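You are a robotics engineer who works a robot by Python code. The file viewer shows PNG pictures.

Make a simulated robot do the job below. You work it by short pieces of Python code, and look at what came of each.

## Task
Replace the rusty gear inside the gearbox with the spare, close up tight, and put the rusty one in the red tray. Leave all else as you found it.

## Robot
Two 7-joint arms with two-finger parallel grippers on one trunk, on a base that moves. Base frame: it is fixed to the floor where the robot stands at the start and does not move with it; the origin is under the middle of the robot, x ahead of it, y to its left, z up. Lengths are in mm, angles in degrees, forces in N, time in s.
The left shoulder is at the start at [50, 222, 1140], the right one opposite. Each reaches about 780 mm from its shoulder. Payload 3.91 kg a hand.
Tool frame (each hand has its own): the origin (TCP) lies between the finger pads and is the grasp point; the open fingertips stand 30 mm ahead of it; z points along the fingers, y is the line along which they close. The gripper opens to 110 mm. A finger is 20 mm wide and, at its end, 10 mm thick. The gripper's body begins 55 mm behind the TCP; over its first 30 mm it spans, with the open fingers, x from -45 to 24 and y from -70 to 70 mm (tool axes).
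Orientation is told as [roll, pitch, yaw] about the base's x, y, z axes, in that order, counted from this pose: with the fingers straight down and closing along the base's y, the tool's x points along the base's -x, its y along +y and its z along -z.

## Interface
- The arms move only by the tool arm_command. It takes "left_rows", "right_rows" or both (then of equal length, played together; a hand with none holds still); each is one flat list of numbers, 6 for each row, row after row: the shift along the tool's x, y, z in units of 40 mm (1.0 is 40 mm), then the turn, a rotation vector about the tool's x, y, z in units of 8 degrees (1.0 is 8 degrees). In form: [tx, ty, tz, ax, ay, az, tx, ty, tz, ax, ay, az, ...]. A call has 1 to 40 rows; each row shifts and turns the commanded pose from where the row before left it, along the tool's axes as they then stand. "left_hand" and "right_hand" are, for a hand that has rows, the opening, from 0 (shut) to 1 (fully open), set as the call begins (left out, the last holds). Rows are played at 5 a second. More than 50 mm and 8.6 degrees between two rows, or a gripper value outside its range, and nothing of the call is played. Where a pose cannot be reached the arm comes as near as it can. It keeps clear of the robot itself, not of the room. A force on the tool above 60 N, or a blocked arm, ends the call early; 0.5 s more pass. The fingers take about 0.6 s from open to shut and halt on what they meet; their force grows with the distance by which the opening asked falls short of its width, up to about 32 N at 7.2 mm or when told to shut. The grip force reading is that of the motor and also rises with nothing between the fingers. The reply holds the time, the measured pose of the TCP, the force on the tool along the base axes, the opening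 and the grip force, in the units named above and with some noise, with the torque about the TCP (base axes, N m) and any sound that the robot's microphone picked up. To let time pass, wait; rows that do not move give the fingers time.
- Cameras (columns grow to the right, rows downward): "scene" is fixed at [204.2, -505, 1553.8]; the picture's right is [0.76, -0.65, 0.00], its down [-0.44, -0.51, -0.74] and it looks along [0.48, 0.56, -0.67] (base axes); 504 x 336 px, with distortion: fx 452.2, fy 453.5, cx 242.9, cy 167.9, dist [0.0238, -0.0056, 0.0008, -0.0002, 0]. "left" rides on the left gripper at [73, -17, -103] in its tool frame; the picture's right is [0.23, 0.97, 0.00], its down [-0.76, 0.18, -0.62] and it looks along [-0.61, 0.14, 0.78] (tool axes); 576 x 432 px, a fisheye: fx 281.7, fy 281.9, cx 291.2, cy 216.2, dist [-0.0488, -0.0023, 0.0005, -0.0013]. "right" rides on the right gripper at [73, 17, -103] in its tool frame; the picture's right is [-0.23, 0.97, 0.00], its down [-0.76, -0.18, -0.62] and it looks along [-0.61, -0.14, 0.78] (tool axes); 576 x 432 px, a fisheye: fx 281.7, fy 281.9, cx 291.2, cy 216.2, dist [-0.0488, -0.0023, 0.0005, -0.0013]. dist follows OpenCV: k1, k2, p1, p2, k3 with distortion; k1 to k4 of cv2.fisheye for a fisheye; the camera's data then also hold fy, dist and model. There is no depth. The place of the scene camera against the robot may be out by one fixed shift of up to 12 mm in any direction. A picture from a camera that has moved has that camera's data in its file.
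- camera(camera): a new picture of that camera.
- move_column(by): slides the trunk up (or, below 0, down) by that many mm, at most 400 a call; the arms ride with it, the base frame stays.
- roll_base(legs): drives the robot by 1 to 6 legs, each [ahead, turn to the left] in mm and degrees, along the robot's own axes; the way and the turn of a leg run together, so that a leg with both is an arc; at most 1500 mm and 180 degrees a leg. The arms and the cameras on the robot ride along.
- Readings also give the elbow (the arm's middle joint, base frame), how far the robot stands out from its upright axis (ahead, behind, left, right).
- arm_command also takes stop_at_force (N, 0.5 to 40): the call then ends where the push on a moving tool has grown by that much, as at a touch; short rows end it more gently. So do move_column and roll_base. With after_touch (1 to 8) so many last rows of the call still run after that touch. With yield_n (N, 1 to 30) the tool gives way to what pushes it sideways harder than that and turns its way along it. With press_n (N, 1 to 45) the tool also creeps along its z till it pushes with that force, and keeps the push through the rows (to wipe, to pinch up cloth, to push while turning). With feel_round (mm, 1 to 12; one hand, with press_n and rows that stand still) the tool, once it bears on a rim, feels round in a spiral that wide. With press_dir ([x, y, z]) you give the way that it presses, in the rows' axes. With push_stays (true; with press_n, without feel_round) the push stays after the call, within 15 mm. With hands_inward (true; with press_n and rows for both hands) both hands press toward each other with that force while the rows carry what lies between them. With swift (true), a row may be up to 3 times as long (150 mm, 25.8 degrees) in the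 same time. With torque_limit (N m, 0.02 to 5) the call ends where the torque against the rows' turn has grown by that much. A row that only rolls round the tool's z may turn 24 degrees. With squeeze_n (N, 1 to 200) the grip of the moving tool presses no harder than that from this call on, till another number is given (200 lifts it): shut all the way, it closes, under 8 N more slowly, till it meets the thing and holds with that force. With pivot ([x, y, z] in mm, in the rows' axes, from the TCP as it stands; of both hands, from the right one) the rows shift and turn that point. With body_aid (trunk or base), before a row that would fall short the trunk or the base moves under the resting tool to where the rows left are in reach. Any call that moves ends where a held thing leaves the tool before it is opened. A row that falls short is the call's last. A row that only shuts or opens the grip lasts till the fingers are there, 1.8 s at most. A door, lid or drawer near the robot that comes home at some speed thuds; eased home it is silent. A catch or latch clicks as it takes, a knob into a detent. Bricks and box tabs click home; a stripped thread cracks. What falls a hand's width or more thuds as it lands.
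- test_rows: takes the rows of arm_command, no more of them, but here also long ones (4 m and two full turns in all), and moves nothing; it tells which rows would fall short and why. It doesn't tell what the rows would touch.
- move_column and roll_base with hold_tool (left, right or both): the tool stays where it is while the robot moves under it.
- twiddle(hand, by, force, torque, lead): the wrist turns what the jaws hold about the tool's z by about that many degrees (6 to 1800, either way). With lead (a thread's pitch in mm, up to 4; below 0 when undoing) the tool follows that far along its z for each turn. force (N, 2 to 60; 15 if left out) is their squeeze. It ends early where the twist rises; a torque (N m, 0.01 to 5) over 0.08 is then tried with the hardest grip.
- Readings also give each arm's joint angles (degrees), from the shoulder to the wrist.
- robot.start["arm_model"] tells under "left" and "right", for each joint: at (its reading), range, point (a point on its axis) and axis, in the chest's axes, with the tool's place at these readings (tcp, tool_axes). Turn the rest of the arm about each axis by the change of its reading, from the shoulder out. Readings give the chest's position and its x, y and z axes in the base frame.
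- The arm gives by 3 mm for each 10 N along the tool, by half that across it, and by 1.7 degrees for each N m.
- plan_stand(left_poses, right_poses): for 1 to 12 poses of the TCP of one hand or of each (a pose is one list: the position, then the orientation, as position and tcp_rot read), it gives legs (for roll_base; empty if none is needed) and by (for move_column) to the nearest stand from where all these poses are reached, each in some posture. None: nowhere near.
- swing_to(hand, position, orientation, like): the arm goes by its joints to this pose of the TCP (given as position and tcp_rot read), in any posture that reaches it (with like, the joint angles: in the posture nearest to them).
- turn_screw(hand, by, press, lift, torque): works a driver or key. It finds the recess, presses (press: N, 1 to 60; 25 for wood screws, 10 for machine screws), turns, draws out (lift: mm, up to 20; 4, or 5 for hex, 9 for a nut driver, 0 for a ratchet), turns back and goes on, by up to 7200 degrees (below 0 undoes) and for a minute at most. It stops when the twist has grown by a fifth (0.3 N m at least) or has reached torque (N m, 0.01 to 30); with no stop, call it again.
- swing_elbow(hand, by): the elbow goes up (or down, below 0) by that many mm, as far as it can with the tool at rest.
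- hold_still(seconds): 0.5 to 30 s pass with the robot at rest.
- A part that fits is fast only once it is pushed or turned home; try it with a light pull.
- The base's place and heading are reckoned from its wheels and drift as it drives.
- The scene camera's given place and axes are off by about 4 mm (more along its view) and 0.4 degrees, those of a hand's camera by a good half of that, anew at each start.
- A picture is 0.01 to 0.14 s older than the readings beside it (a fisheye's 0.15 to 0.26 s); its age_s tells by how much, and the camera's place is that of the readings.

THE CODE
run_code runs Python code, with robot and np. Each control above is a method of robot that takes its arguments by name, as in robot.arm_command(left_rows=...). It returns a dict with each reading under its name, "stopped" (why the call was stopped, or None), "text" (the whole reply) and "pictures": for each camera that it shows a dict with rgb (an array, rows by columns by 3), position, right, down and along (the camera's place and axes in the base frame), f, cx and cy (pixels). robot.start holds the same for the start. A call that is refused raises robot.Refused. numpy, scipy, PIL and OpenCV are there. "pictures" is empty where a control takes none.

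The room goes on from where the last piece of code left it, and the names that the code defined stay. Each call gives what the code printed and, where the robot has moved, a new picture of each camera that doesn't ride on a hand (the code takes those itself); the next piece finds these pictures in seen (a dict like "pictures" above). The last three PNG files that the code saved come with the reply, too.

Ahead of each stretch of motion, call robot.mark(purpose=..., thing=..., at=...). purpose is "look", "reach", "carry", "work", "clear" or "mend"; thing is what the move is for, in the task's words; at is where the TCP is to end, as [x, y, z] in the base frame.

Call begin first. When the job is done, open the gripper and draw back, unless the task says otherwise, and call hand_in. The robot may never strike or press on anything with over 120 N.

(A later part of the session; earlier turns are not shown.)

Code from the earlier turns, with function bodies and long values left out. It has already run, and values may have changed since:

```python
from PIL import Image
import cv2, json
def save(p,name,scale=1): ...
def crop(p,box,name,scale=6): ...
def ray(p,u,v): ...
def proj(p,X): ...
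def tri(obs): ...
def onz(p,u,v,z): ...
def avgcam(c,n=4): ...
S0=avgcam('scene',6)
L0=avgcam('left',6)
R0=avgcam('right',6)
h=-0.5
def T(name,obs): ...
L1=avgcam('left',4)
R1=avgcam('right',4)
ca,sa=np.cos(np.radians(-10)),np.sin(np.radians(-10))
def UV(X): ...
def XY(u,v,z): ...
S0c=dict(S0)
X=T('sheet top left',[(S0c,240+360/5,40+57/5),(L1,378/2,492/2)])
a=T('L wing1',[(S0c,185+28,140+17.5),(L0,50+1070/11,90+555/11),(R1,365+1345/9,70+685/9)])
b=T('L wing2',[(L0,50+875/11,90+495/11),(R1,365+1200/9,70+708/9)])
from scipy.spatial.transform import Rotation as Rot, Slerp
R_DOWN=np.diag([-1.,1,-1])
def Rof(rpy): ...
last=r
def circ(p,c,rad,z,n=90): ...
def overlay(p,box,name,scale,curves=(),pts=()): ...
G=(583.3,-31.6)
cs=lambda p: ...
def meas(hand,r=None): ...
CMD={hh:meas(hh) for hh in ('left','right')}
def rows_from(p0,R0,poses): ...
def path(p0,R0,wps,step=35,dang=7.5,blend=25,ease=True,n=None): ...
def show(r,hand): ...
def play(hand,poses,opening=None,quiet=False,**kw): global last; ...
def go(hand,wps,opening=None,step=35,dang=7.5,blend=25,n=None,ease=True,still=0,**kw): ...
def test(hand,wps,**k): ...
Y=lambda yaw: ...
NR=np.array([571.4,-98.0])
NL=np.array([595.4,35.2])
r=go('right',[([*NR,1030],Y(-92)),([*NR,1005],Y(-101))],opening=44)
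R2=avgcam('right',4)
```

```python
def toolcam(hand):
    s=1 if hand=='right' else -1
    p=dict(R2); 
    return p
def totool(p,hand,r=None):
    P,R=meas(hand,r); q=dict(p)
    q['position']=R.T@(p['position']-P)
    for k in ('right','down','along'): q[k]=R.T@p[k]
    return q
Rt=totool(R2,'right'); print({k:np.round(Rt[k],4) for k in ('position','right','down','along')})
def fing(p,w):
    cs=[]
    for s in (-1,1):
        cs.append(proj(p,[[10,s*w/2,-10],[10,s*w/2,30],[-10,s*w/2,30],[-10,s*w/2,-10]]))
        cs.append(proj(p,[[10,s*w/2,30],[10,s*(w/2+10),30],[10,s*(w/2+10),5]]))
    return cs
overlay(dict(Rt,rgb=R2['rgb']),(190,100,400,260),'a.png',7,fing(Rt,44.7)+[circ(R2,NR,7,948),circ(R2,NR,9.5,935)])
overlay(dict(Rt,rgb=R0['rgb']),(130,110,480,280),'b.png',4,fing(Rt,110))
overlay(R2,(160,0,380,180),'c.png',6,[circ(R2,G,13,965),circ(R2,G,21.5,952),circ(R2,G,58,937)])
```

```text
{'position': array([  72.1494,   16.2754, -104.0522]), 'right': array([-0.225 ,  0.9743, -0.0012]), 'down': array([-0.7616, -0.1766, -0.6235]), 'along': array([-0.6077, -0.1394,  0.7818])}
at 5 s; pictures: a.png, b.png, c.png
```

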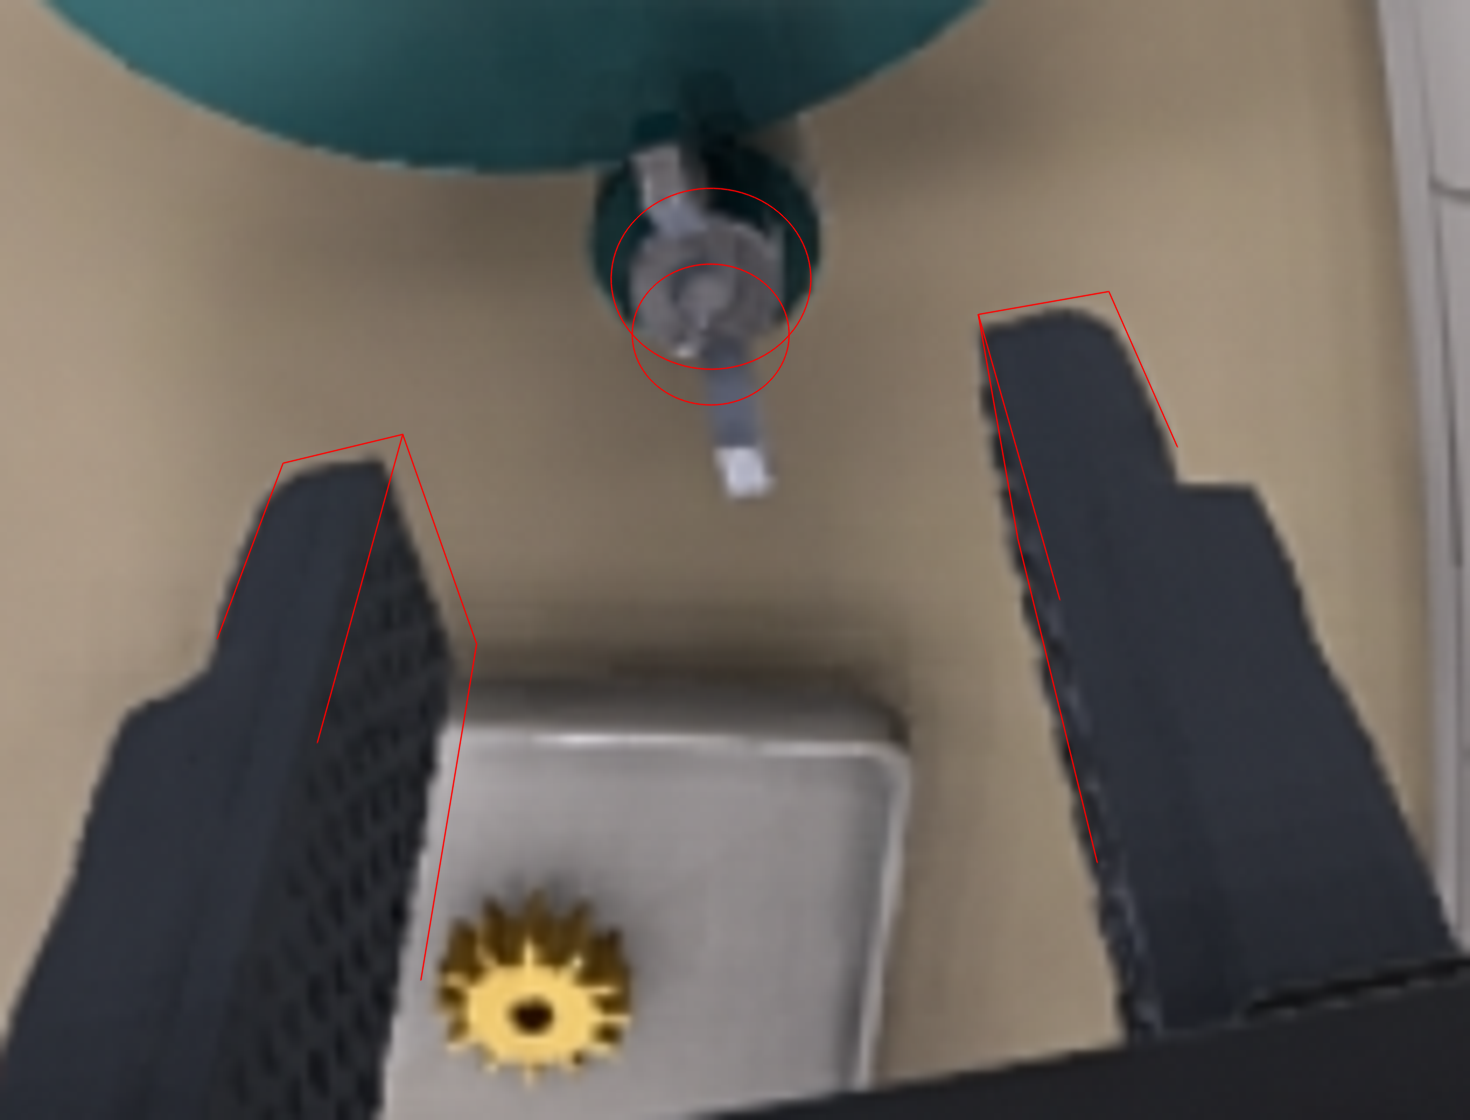

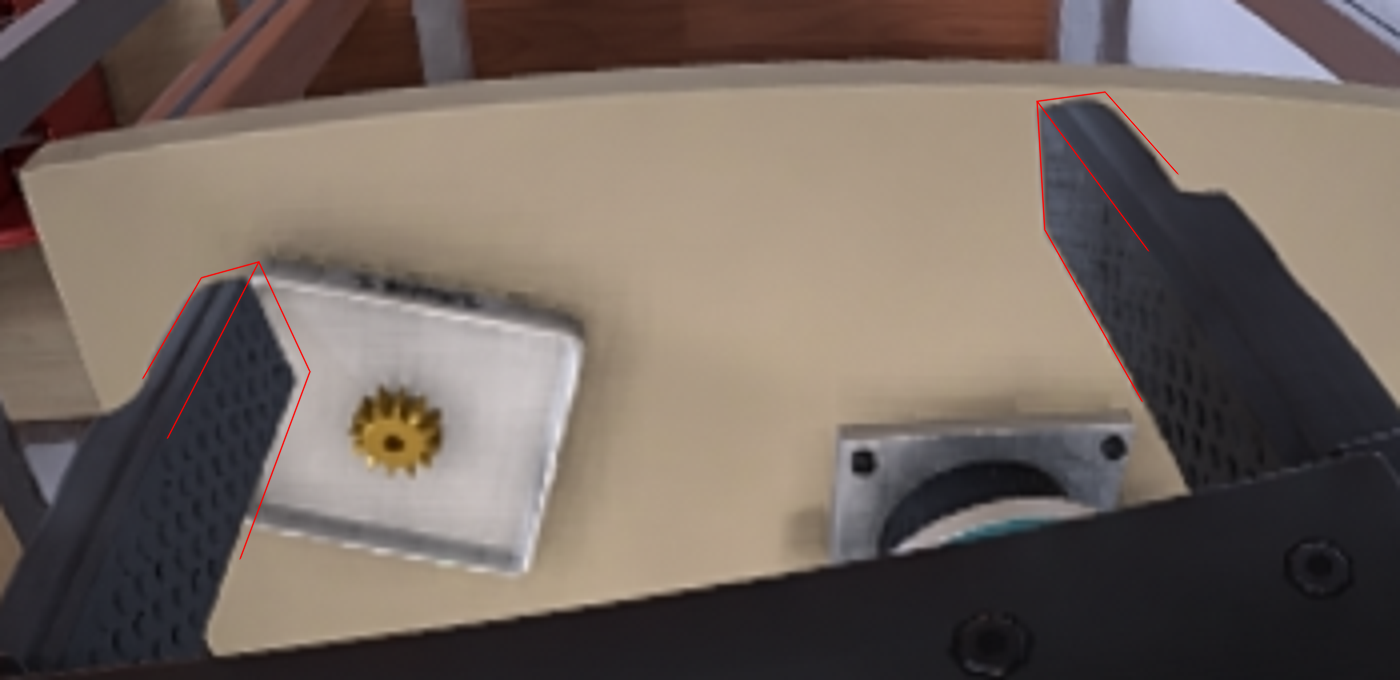

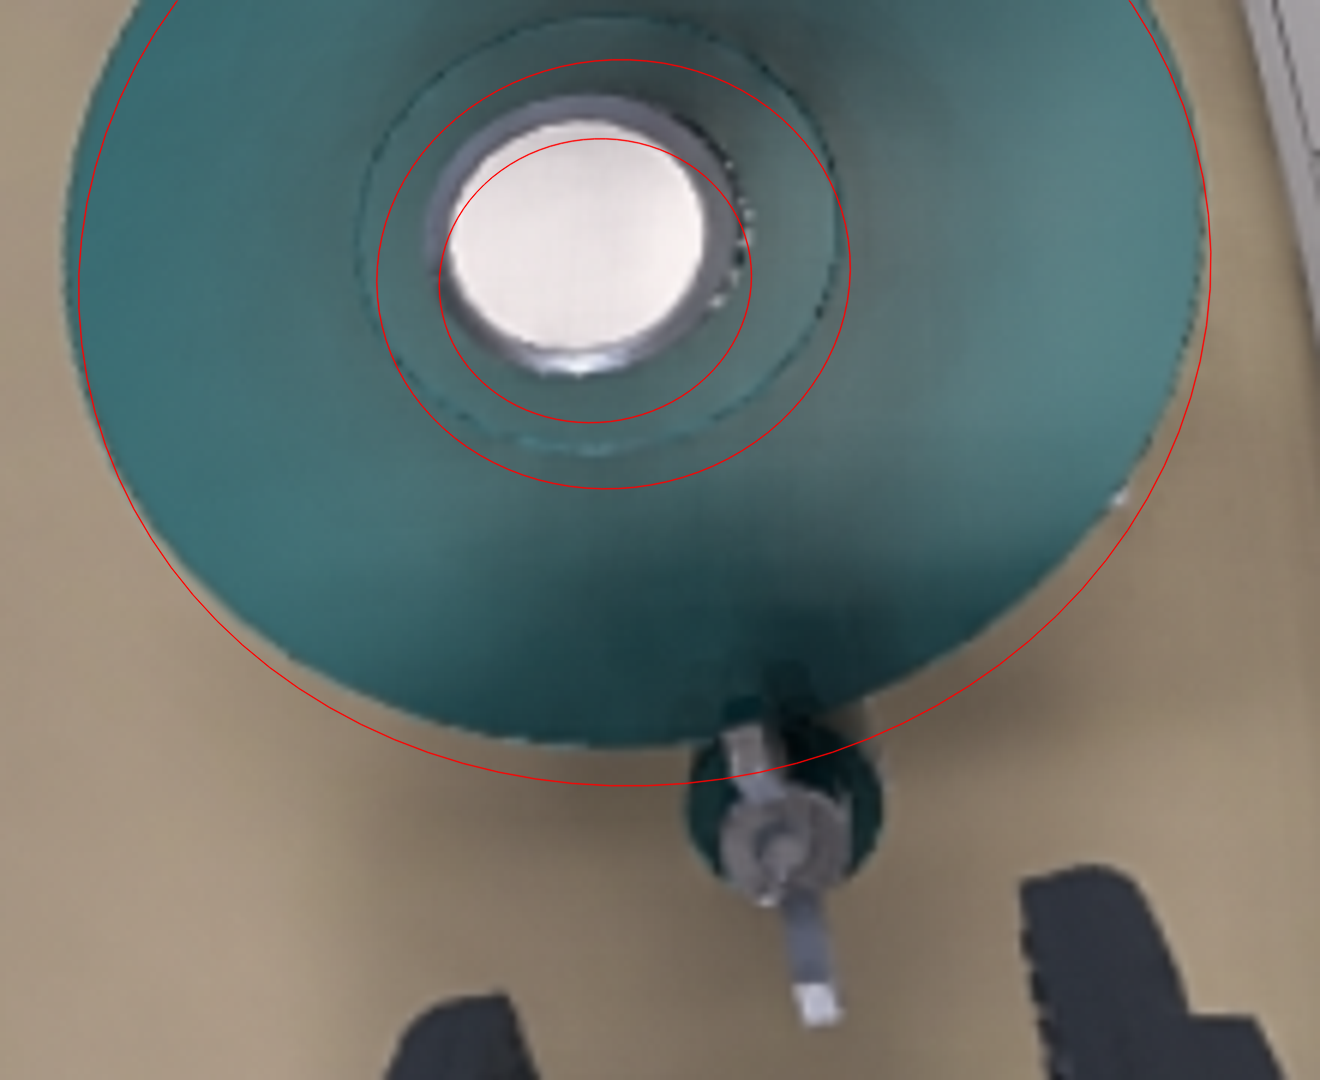

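```python
rs=[robot.camera(camera='right') for _ in range(12)]
print(rs[0].keys()); print(rs[0]['text'])
A=np.array([q['pictures']['right']['position'] for q in rs]); print(A.mean(0),A.std(0))
A=np.array([q['pictures']['right']['along'] for q in rs]); print(A.mean(0),A.std(0))
if 'right_position' in rs[0]:
    A=np.array([list(q['right_position'])+list(q['right_tcp_rot']) for q in rs]); print(A.mean(0),A.std(0))
crop(R2,(215,155,265,215),'a.png',20)
crop(R2,(320,135,370,195),'b.png',20)
crop(R2,(265,105,315,180),'c.png',18)
```

```text
dict_keys(['stopped', 'text', 'taken', 'pictures'])
taken
[ 601.3  -31.6 1109.5] [1.13686838e-13 3.55271368e-15 0.00000000e+00]
[-0.2524 -0.5661 -0.7847] [5.55111512e-17 1.11022302e-16 0.00000000e+00]
at 5 s; pictures: a.png, b.png, c.png
```

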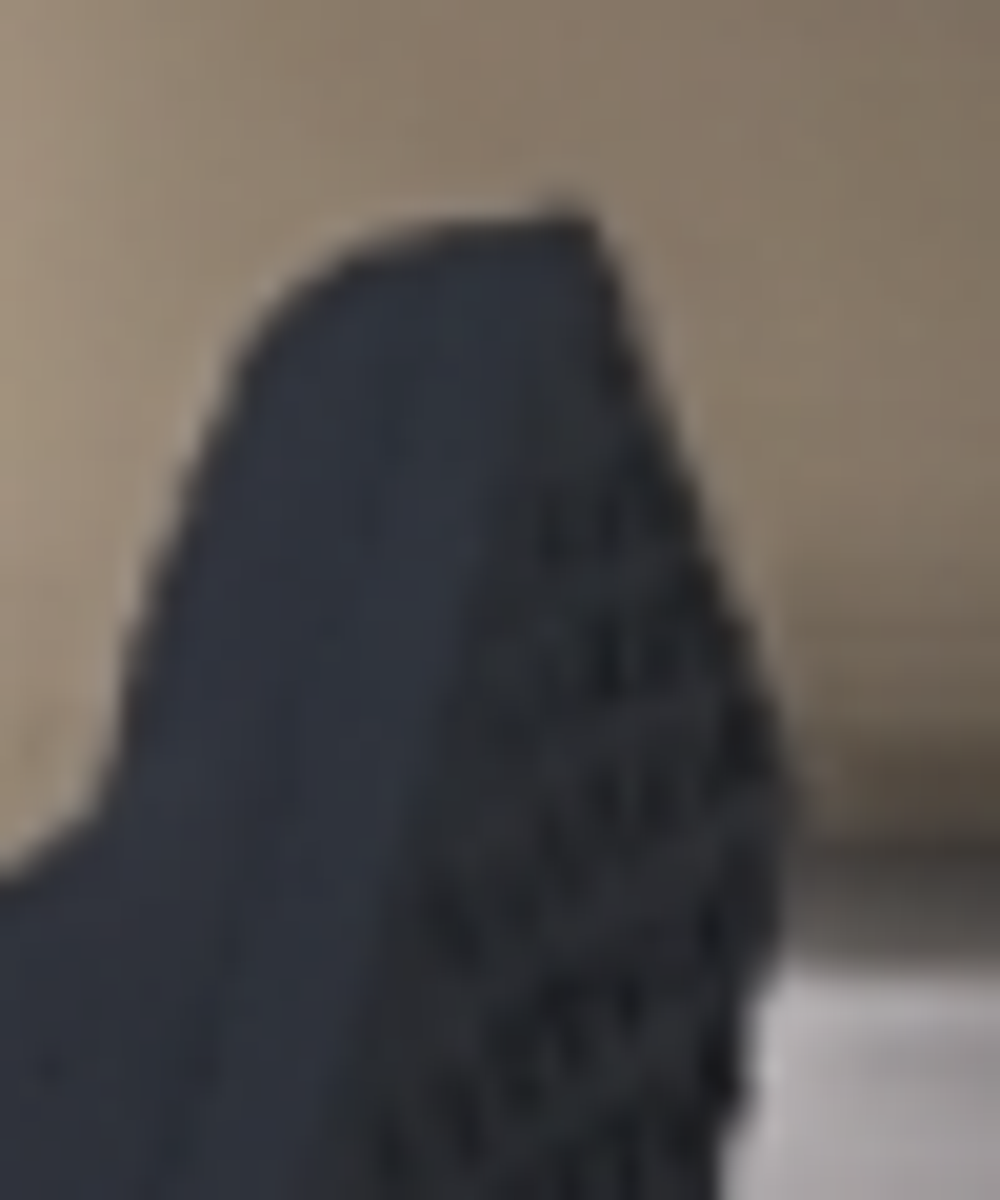

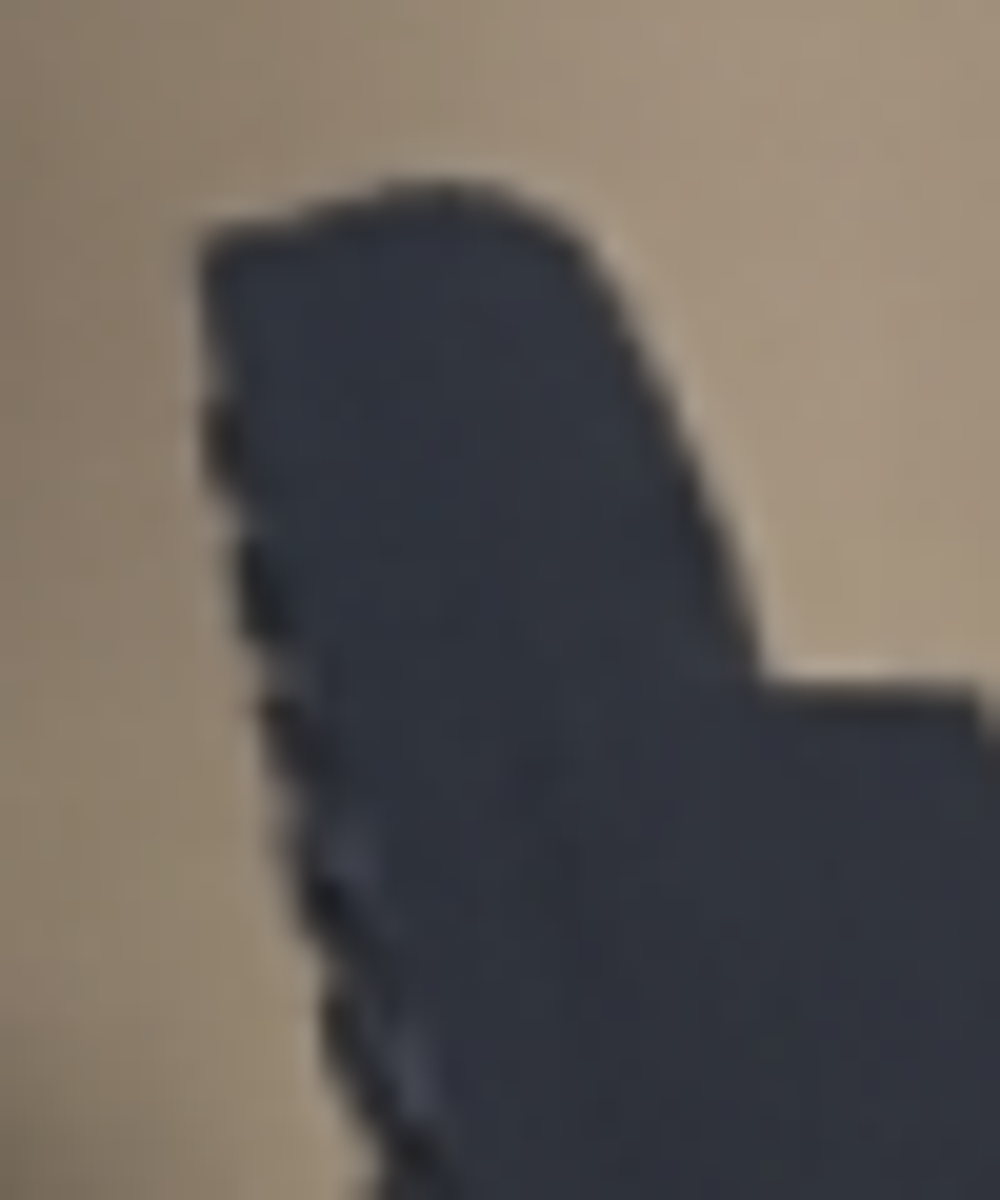

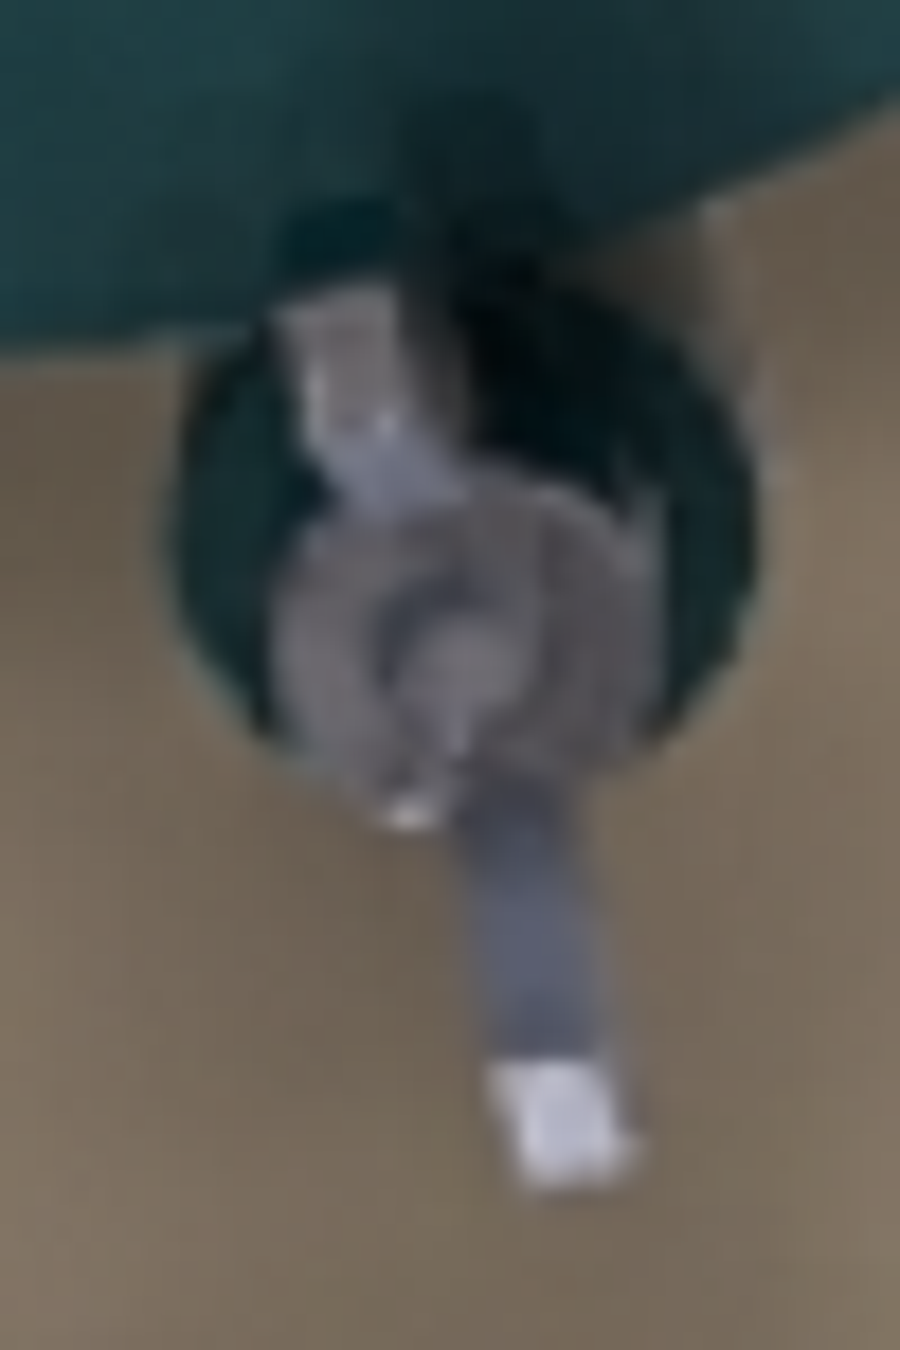

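```python
from scipy.optimize import least_squares
for p,rr in ((R0,robot.start),):
    q=totool(p,'right',rr); print(q['position'].round(2))
P1,Rr1=np.array([498.1,-174.7,1074.4]),Rof([0,0,-9.6]); print((Rr1.T@(R1['position']-P1)).round(2), (Rr1.T@R1['along']).round(4),(Rr1.T@R1['right']).round(4))
crop(R0,(180,170,220,215),'a.png',20)
crop(R0,(380,125,420,180),'b.png',20)
```

```text
[  72.07   15.61 -103.07]
[  72.22   13.85 -102.1 ] [-0.6065 -0.1408  0.7825] [-0.2279  0.9737 -0.0013]
at 5 s; pictures: a.png, b.png
```

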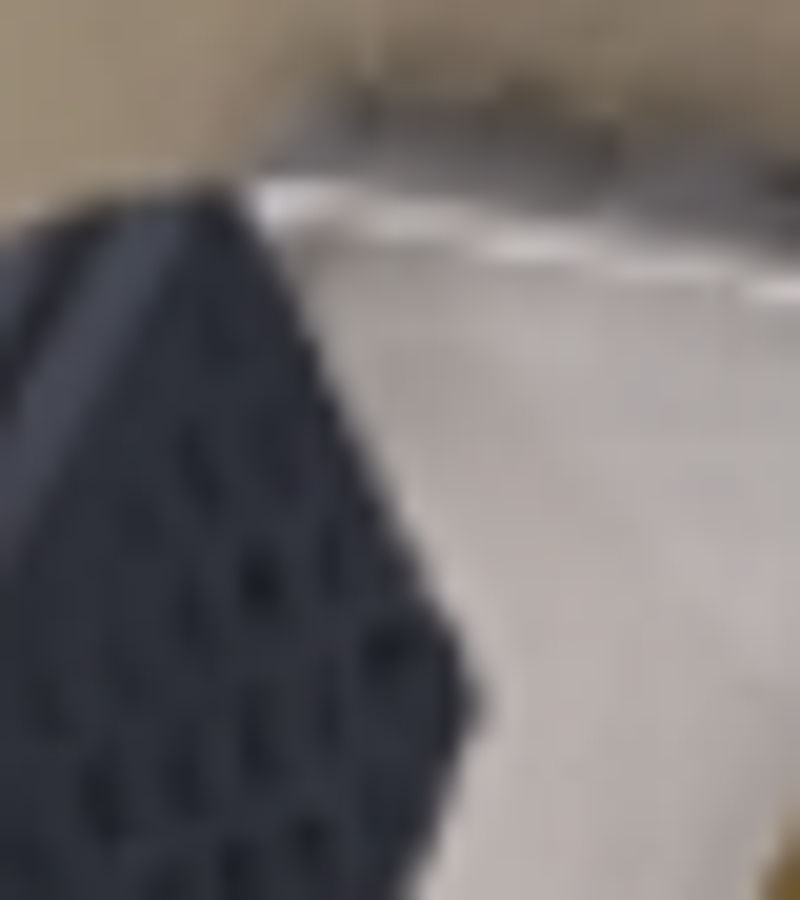

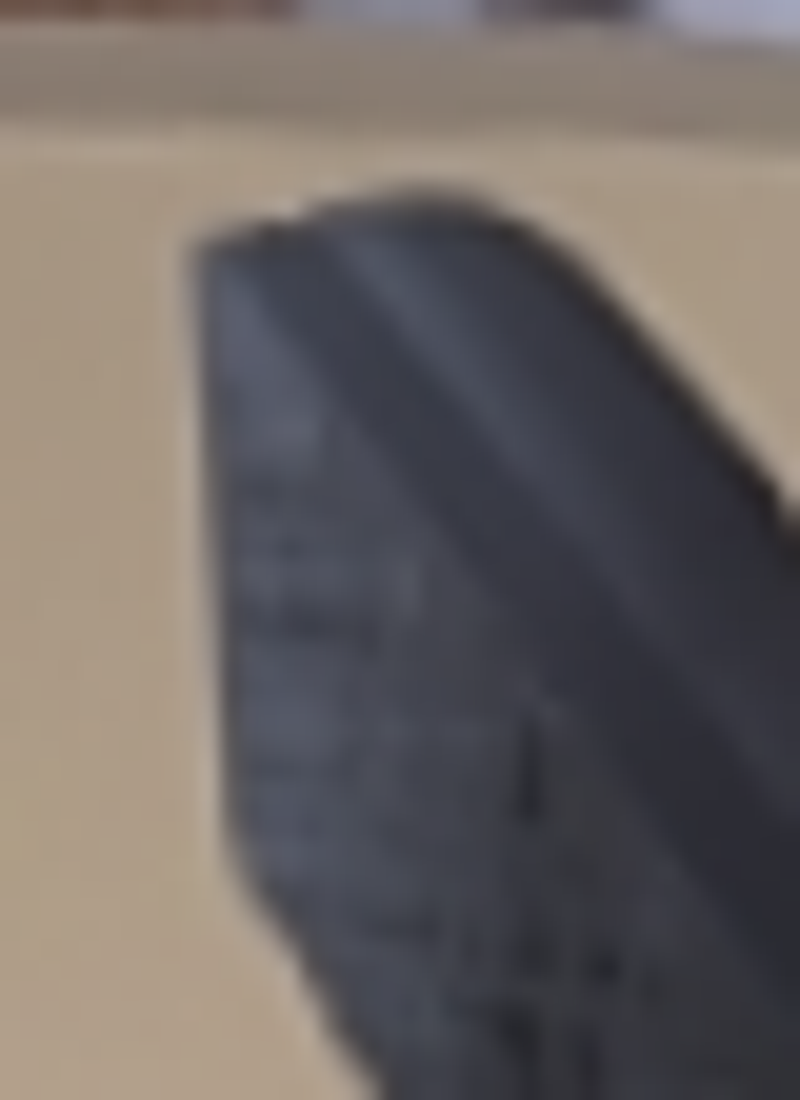

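```python
for i in range(4):
    r=robot.hold_still(seconds=0.5); p=robot.camera(camera='right')['pictures']['right']
    print(r['right_position'],r['right_tcp_rot'],r['right_opening'],r['right_wrist_force'],r['chest position'],r['robot x, y, heading'],p['position'],p['along'],totool(p,'right',r)['position'].round(1))
print(r['text']); last=r
```

```text
[571.5, -98.9, 1005.4] [0.0, 0.4, -100.8] 44.7 [0.3, 0.0, 0.7] [195.9, -17.3, 1140.2] [197.0, -16.4, -9.8] [ 601.1  -31.7 1109.9] [-0.2511 -0.5659 -0.7853] [  72.3   16.5 -104. ]
[571.6, -99.0, 1005.5] [0.0, 0.4, -100.8] 44.7 [1.0, -0.4, -0.1] [195.9, -17.3, 1140.2] [197.0, -16.4, -9.8] [ 601.1  -31.7 1110. ] [-0.2509 -0.5661 -0.7852] [  72.4   16.4 -104. ]
[571.6, -98.9, 1005.5] [0.0, 0.4, -100.8] 44.7 [-0.3, -0.2, 0.8] [195.9, -17.3, 1140.2] [197.0, -16.4, -9.8] [ 601.1  -31.6 1110. ] [-0.2508 -0.5662 -0.7852] [  72.4   16.4 -104. ]
[571.6, -98.9, 1005.5] [0.0, 0.4, -100.8] 44.7 [0.9, 0.4, 0.5] [195.9, -17.3, 1140.2] [197.0, -16.4, -9.8] [ 601.1  -31.6 1110. ] [-0.2509 -0.5662 -0.7852] [  72.4   16.4 -104. ]
t: 7.5
left_position: [738.1, 116.2, 1159.9]
left_tcp_rot: [0.0, 0.0, -9.6]
left_wrist_force: [-1.1, -0.7, 0.3]
left_mean force: [-0.15, 0.07, 0.22]
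left_moment: [0.0, 0.01, 0.0]
left_opening: 110.0
left_grasp_force: 0.1
left_joint angles: [140.8, -21.2, 144.1, 67.8, -143.2, -87.2, -21.7]
left_elbow: [454.8, 65.2, 1346.8]
right_position: [571.6, -98.9, 1005.5]
right_tcp_rot: [0.0, 0.4, -100.8]
right_wrist_force: [0.9, 0.4, 0.5]
right_mean force: [-0.29, -0.06, 0.3]
right_moment: [-0.03, 0.02, 0.02]
right_opening: 44.7
right_grasp_force: 0.0
right_joint angles: [98.4, 19.6, -88.9, 103.3, -81.3, 91.6, -4.9]
right_elbow: [473.2, -369.3, 1182.9]
trunk travel left (down, up): [-382.0, 101.0]
robot x, y, heading: [197.0, -16.4, -9.8]
stands out: [558.0, 293.0, 293.0, 354.0]
chest position: [195.9, -17.3, 1140.2]
chest axes: [[0.9861, -0.1664, 0.0], [0.1664, 0.9861, 0.0], [0.0, 0.0, 1.0]]
at 8 s; pictures: scene
```

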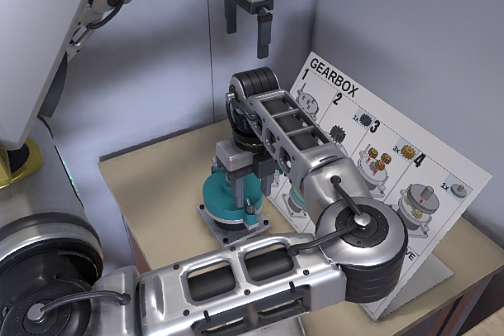

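```python
def nominal(hand):
    s=1 if hand=='right' else -1
    a=np.radians(13*s); t=np.arcsin(0.6231)
    e=np.array([np.cos(a),np.sin(a),0]); right=np.array([-np.sin(a),np.cos(a),0]); z=np.array([0,0,1.])
    along=-np.sin(t)*e+np.cos(t)*z; down=np.cross(along,right)
    return np.array([72.6,16.6*s,-103.3]),np.stack([right,down,along],1)
def mount(hand,x):
    p,R=nominal(hand); R=Rot.from_rotvec(np.radians(x[3:6])).as_matrix()@R
    q={k:R2[k] for k in ('f','fy','cx','cy','dist','model')}
    q.update(position=p+x[:3],right=R[:,0],down=R[:,1],along=R[:,2]); return q
FO=[(44.7,-1,10,244.5,165.5),(44.7,-1,-10,254.75,195.5),(44.7,1,10,329.9,146.75),(110,-1,10,191.75,179),(110,-1,-10,204.25,205),(110,1,10,389.5,137.25),(110,1,-10,391.5,167.5)]
def fres(x,hand,FO):
    q=mount(hand,x); res=[]
    for w,s,xx,u,v in FO: res+=list((proj(q,[xx*(1+x[7]/10),s*(w+x[6])/2,30])[0]-[u+h,v+h])/0.4)
    return np.array(res+list(x[:3]/1.6)+list(x[3:6]/0.2)+[x[6]/1.0,x[7]/0.5])
sol=least_squares(fres,np.zeros(8),args=('right',FO)); print(sol.x.round(2),(sol.fun[:14]*.4).round(1))
MX={'right':sol.x.copy()}
def toolpose(p,hand):
    pn,Rn=nominal(hand); Rc=np.stack([p['right'],p['down'],p['along']],1)
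    Rt_=Rot.from_matrix(Rc@Rn.T).as_matrix(); return p['position']-Rt_@pn,Rt_
def fix(p,hand,pose=None,x=None):
    P,R=pose or toolpose(p,hand); m=mount(hand,MX[hand] if x is None else x); q=dict(p)
    q['position']=P+R@m['position']
    for k in ('right','down','along'): q[k]=R@m[k]
    return q
R1c,R2c=fix(R1,'right'),fix(R2,'right')
print(toolpose(R2,'right')[0],toolpose(R1,'right')[0])
T('shaft',[(R1c,365+912/9,70+800/9),(R2c,160+577/6,235/6)])
T('spare',[(R1c,210+358/14,75+358/14),(R2c,190+532/7,100+1015/7)])
T('wing out',[(R1c,365+205/9,70+848/9),(R2c,265+565/18,105+1130/18)])
for z in (944,946,948,950): print(z,onz(R2c,265+460/18+h,105+650/18+h,z).round(1))
for z in (954,956,958): 
    a=onz(R2c,265+565/18+h,105+1125/18+h,z); b=onz(R2c,265+345/18+h,105+360/18+h,z); print(z,((a+b)/2).round(1),np.linalg.norm(a-b),np.degrees(np.arctan2(*(b-a)[1::-1])))
```

```text
[-0.27  0.61  0.64 -0.22  0.02  0.26  1.63 -0.33] [-0.2 -0.1  0.2 -1.2 -0.1  0.4 -0.1 -0.   0.1  0.4  0.1 -0.2  0.   0.7]
[ 571.27904148  -99.28047185 1005.88867929] [ 497.92348243 -177.52957525 1073.15419071]
shaft [585.4 -28.3 964.1] [0.8, 0.8]
spare [ 477.6 -235.8  864.2] [0.8, 0.8]
wing out [ 570.6 -110.   953. ] [0.3, 0.3]
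944 [573.1 -95.1 944. ]
946 [573.4 -94.3 946. ]
948 [573.8 -93.6 948. ]
950 [574.1 -92.8 950. ]
954 [573.2 -94.7 954. ] 29.204301437906988 80.22243384914886
956 [573.6 -93.9 956. ] 28.827138833588485 80.22243384914873
958 [574.  -93.1 958. ] 28.449976229269968 80.22243384914859
at 8 s; pictures: none, as the robot has not moved
```

```python
NR=np.array([573.3,-94.0])
robot.mark(purpose='reach',thing='right wing nut of the gearbox',at=[*NR,970])
r=go('right',[([*NR,988],Y(-100)),([*NR,970],Y(-100))],step=12,blend=8,still=1)
R3=avgcam('right',3); R3c=fix(R3,'right'); print(toolpose(R3,'right')[0])
save(R3,'right.png',2); crop(R3,(230,110,360,220),'a.png',10)
```

```text
right t 8.9 p [572.1, -95.0, 971.1] rot [-0.1, 0.2, -100.0] F [-0.9, 0.9, 0.2] M [-0.03, 0.02, 0.0] open 44.7 gf 0.1 stop None
   q [95.1, 18.9, -91.6, 103.4, -85.2, 88.7, -5.2] elbow uv [ 536. -279. 1165.] cmd err [-1.2 -1.   1.1]
    ["right joints allow a turn about the tool's z of: [180.0, -160.0]"]
[572.85684095 -94.34819521 971.57891427]
at 9 s; pictures: scene, right.png, a.png
```

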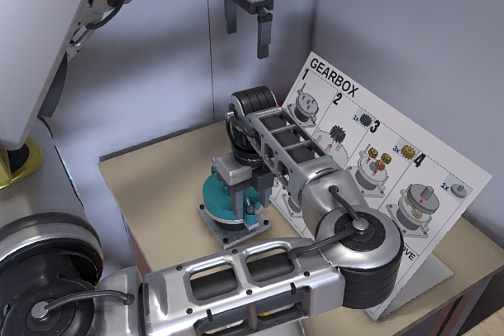

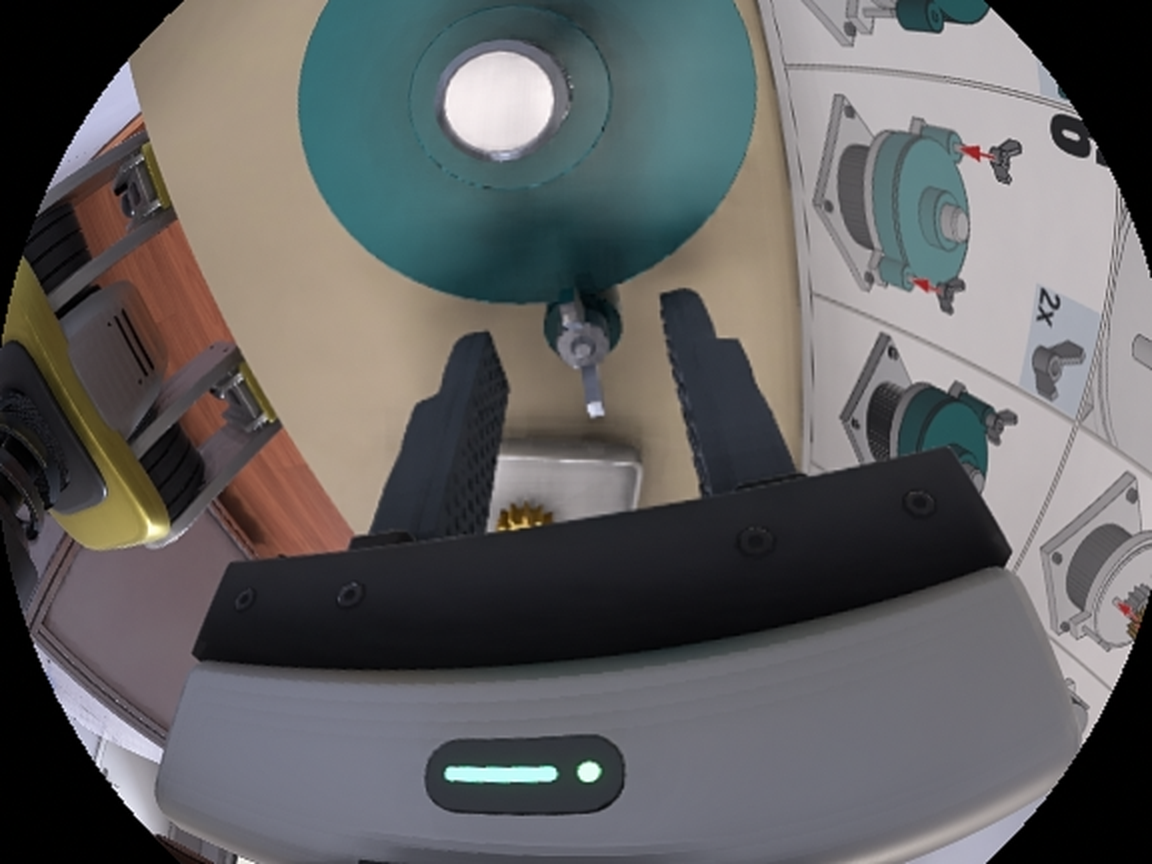

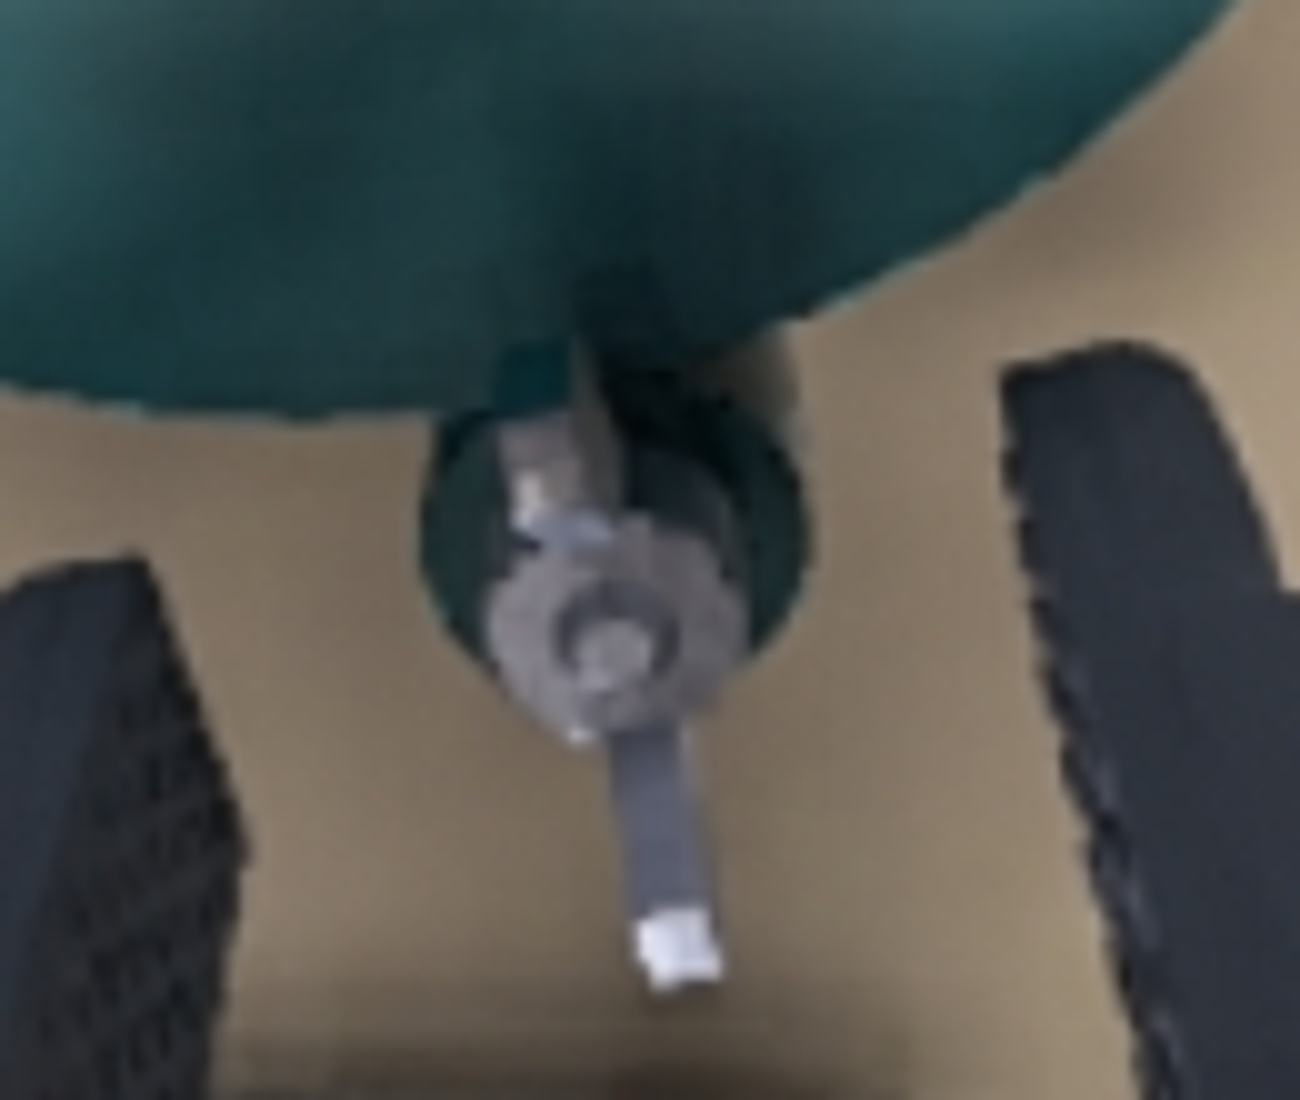

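```python
T('boss',[(R3c,230+617/10,110+630/10),(R2c,265+462/18,105+645/18)])
T('studtip',[(R3c,230+612/10,110+652/10),(R2c,265+460/18,105+668/18)])
T('wing out',[(R3c,230+678/10,110+948/10),(R2c,265+565/18,105+1125/18),(R1c,365+205/9,70+848/9)])
T('wing out',[(R3c,230+678/10,110+948/10),(R2c,265+565/18,105+1125/18)])
def edgefit(ps_pts,x0):
    pass
def radial_edges(p,c,rad,z,angs,span=3.0,chan=None):
    img=p['rgb'].astype(np.float32); out=[]
    for a in np.radians(angs):
        rr=np.linspace(rad-span,rad+span,61)
        uv=proj(p,np.stack([c[0]+rr*np.cos(a),c[1]+rr*np.sin(a),np.full(61,z)],1)).astype(np.float32)
        if uv.min()<2 or uv[:,0].max()>573 or uv[:,1].max()>429: continue
        s=cv2.remap(img,uv[None,:,0],uv[None,:,1],cv2.INTER_CUBIC)[0]
        s=s@chan if chan is not None else s
        g=np.gradient(s,axis=0); g=np.abs(g) if g.ndim==1 else np.linalg.norm(g,axis=1)
        g=np.convolve(g,np.ones(5)/5,'same'); i=np.argmax(g[4:-4])+4; out.append(uv[i])
    return np.array(out)
def fitcircle(obs,x0,fixz=None,fixr=None):
    def f(x):
        z=fixz if fixz is not None else x[2]; rr=fixr if fixr is not None else x[3]
        return np.concatenate([[np.linalg.norm(onz(p,u,v,z)[:2]-x[:2])-rr for u,v in uv] for p,uv in obs])
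    s=least_squares(f,x0,loss='soft_l1',f_scale=.3); return s.x,np.median(np.abs(s.fun))
G=np.array([585.4,-28.3]); ch=np.array([1,-.5,-.5])
o2=radial_edges(R2c,G,58,935,range(0,360,6),chan=ch); o3=radial_edges(R3c,G,58,935,range(0,360,6),chan=ch); o1=radial_edges(R1c,G,58,935,range(-10,130,6),span=4,chan=ch)
print(fitcircle([(R2c,o2),(R3c,o3)],[*G,935,58]),fitcircle([(R1c,o1),(R2c,o2),(R3c,o3)],[*G,935,58]))
overlay(R3,(130,0,400,220),'a.png',5,[circ(R3c,G,58,935),circ(R3c,G,21.5,950),circ(R3c,(573.4,-95),7,944),circ(R3c,(573.4,-95),10,932)],o3)
```

```text
boss [572.1 -97.4 937.5] [0.0, 0.0]
studtip [572.2 -97.  940.7] [0.1, 0.1]
wing out [ 570.7 -109.8  952.3] [0.6, 0.3, 0.6]
wing out [ 569.3 -112.7  946.9] [0.0, 0.0]
(array([584.74719017, -26.92747243, 929.41110822,  60.62227313]), np.float64(0.18365022119189334)) (array([585.07925883, -27.17189588, 932.55883586,  59.34962443]), np.float64(0.26673349394376444))
at 9 s; pictures: a.png
```

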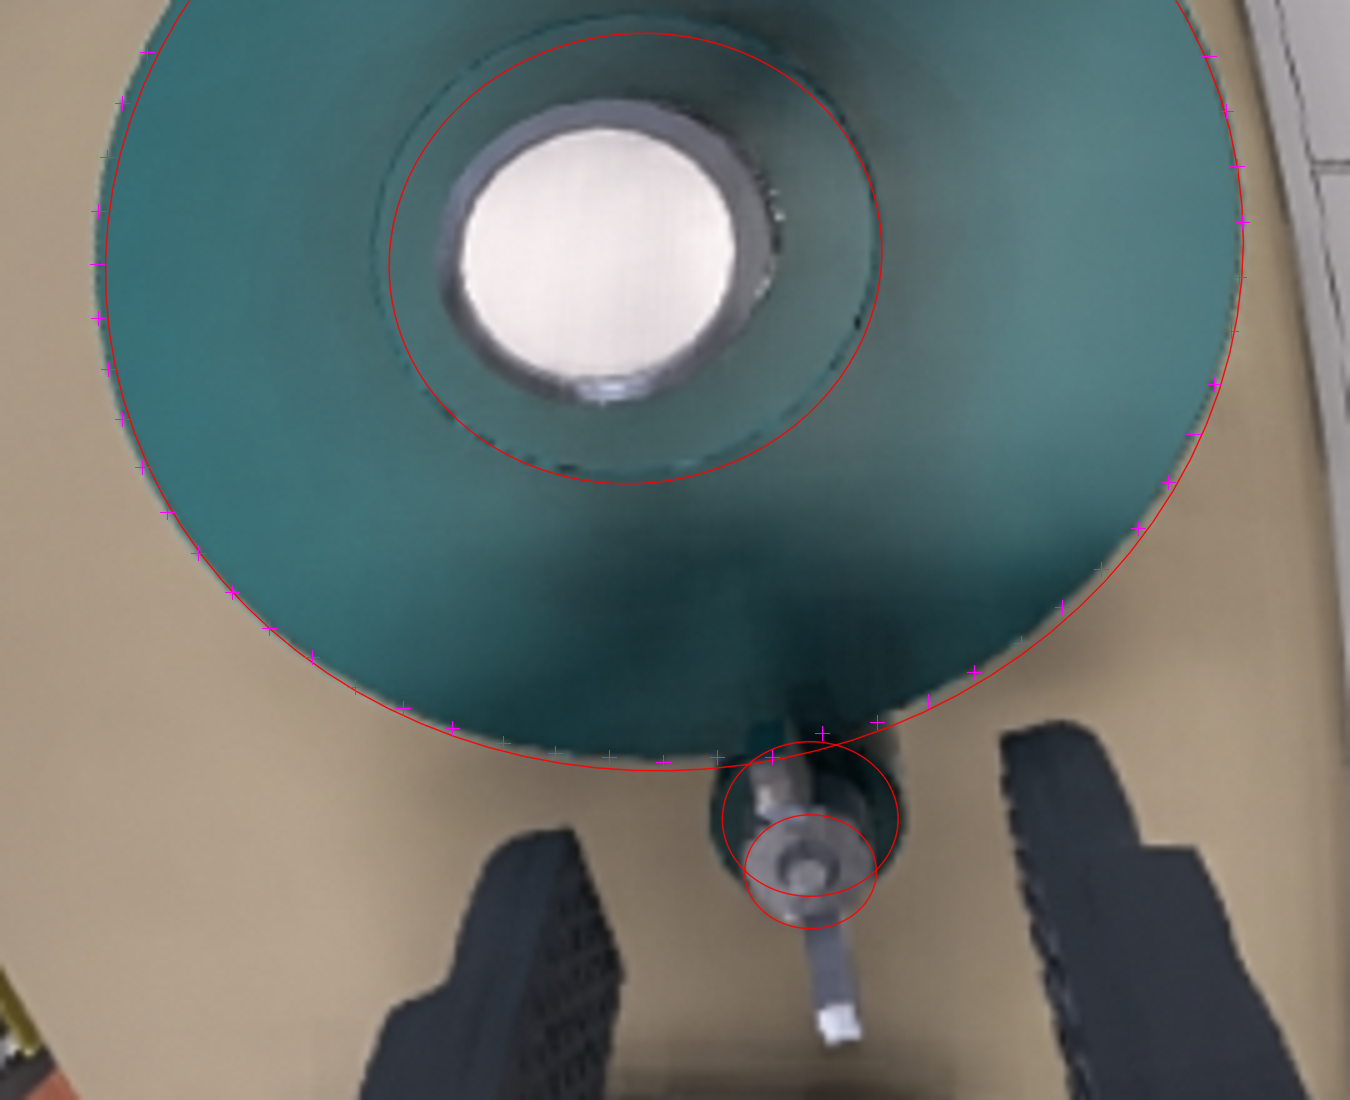

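```python
X=onz(R3c,230+617/10+h,110+630/10+h,943.5); tp=toolpose(R3,'right')[0]; print(X,X-tp)
tgt=CMD['right'][0]+np.array([*(X-tp)[:2],-4.0]); print(tgt)
robot.mark(purpose='reach',thing='right wing nut of the gearbox',at=list(tgt))
r=go('right',[(tgt,None)],opening=22,n=2)
r=play('right',[CMD['right']]*3,opening=0)
R4=avgcam('right',3); R4c=fix(R4,'right'); print(toolpose(R4,'right')[0])
crop(R4,(230,110,360,220),'a.png',10)
```

```text
[573.4991239  -94.35489217 943.5       ] [ 6.42282950e-01 -6.69695364e-03 -2.80789143e+01]
[573.94228295 -94.00669695 966.        ]
right t 9.7 p [574.7, -94.4, 967.8] rot [-0.1, 0.2, -99.9] F [-0.8, 0.1, -0.1] M [0.0, 0.01, -0.03] open 22.5 gf 0.0 stop None
   q [94.7, 18.7, -91.9, 103.0, -85.7, 88.3, -5.5] elbow uv [ 537. -278. 1163.] cmd err [ 0.8 -0.4  1.8]
    ["right joints allow a turn about the tool's z of: [180.0, -160.0]"]
right t 10.7 p [573.1, -94.7, 967.0] rot [-0.1, 0.2, -99.9] F [0.7, -0.6, -0.2] M [0.01, 0.03, 0.02] open 13.0 gf 31.9 stop None
   q [94.7, 18.8, -91.8, 103.1, -85.6, 88.4, -5.4] elbow uv [ 537. -278. 1163.] cmd err [-0.8 -0.7  1. ]
    ['left_mean force: [0.26, 0.01, 0.11]', 'right_mean force: [-0.53, 0.01, 0.17]', "right joints allow a turn about the tool's z of: [180.0, -160.0]"]
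[575.01958551 -95.28899707 967.78808963]
at 11 s; pictures: scene, a.png
```

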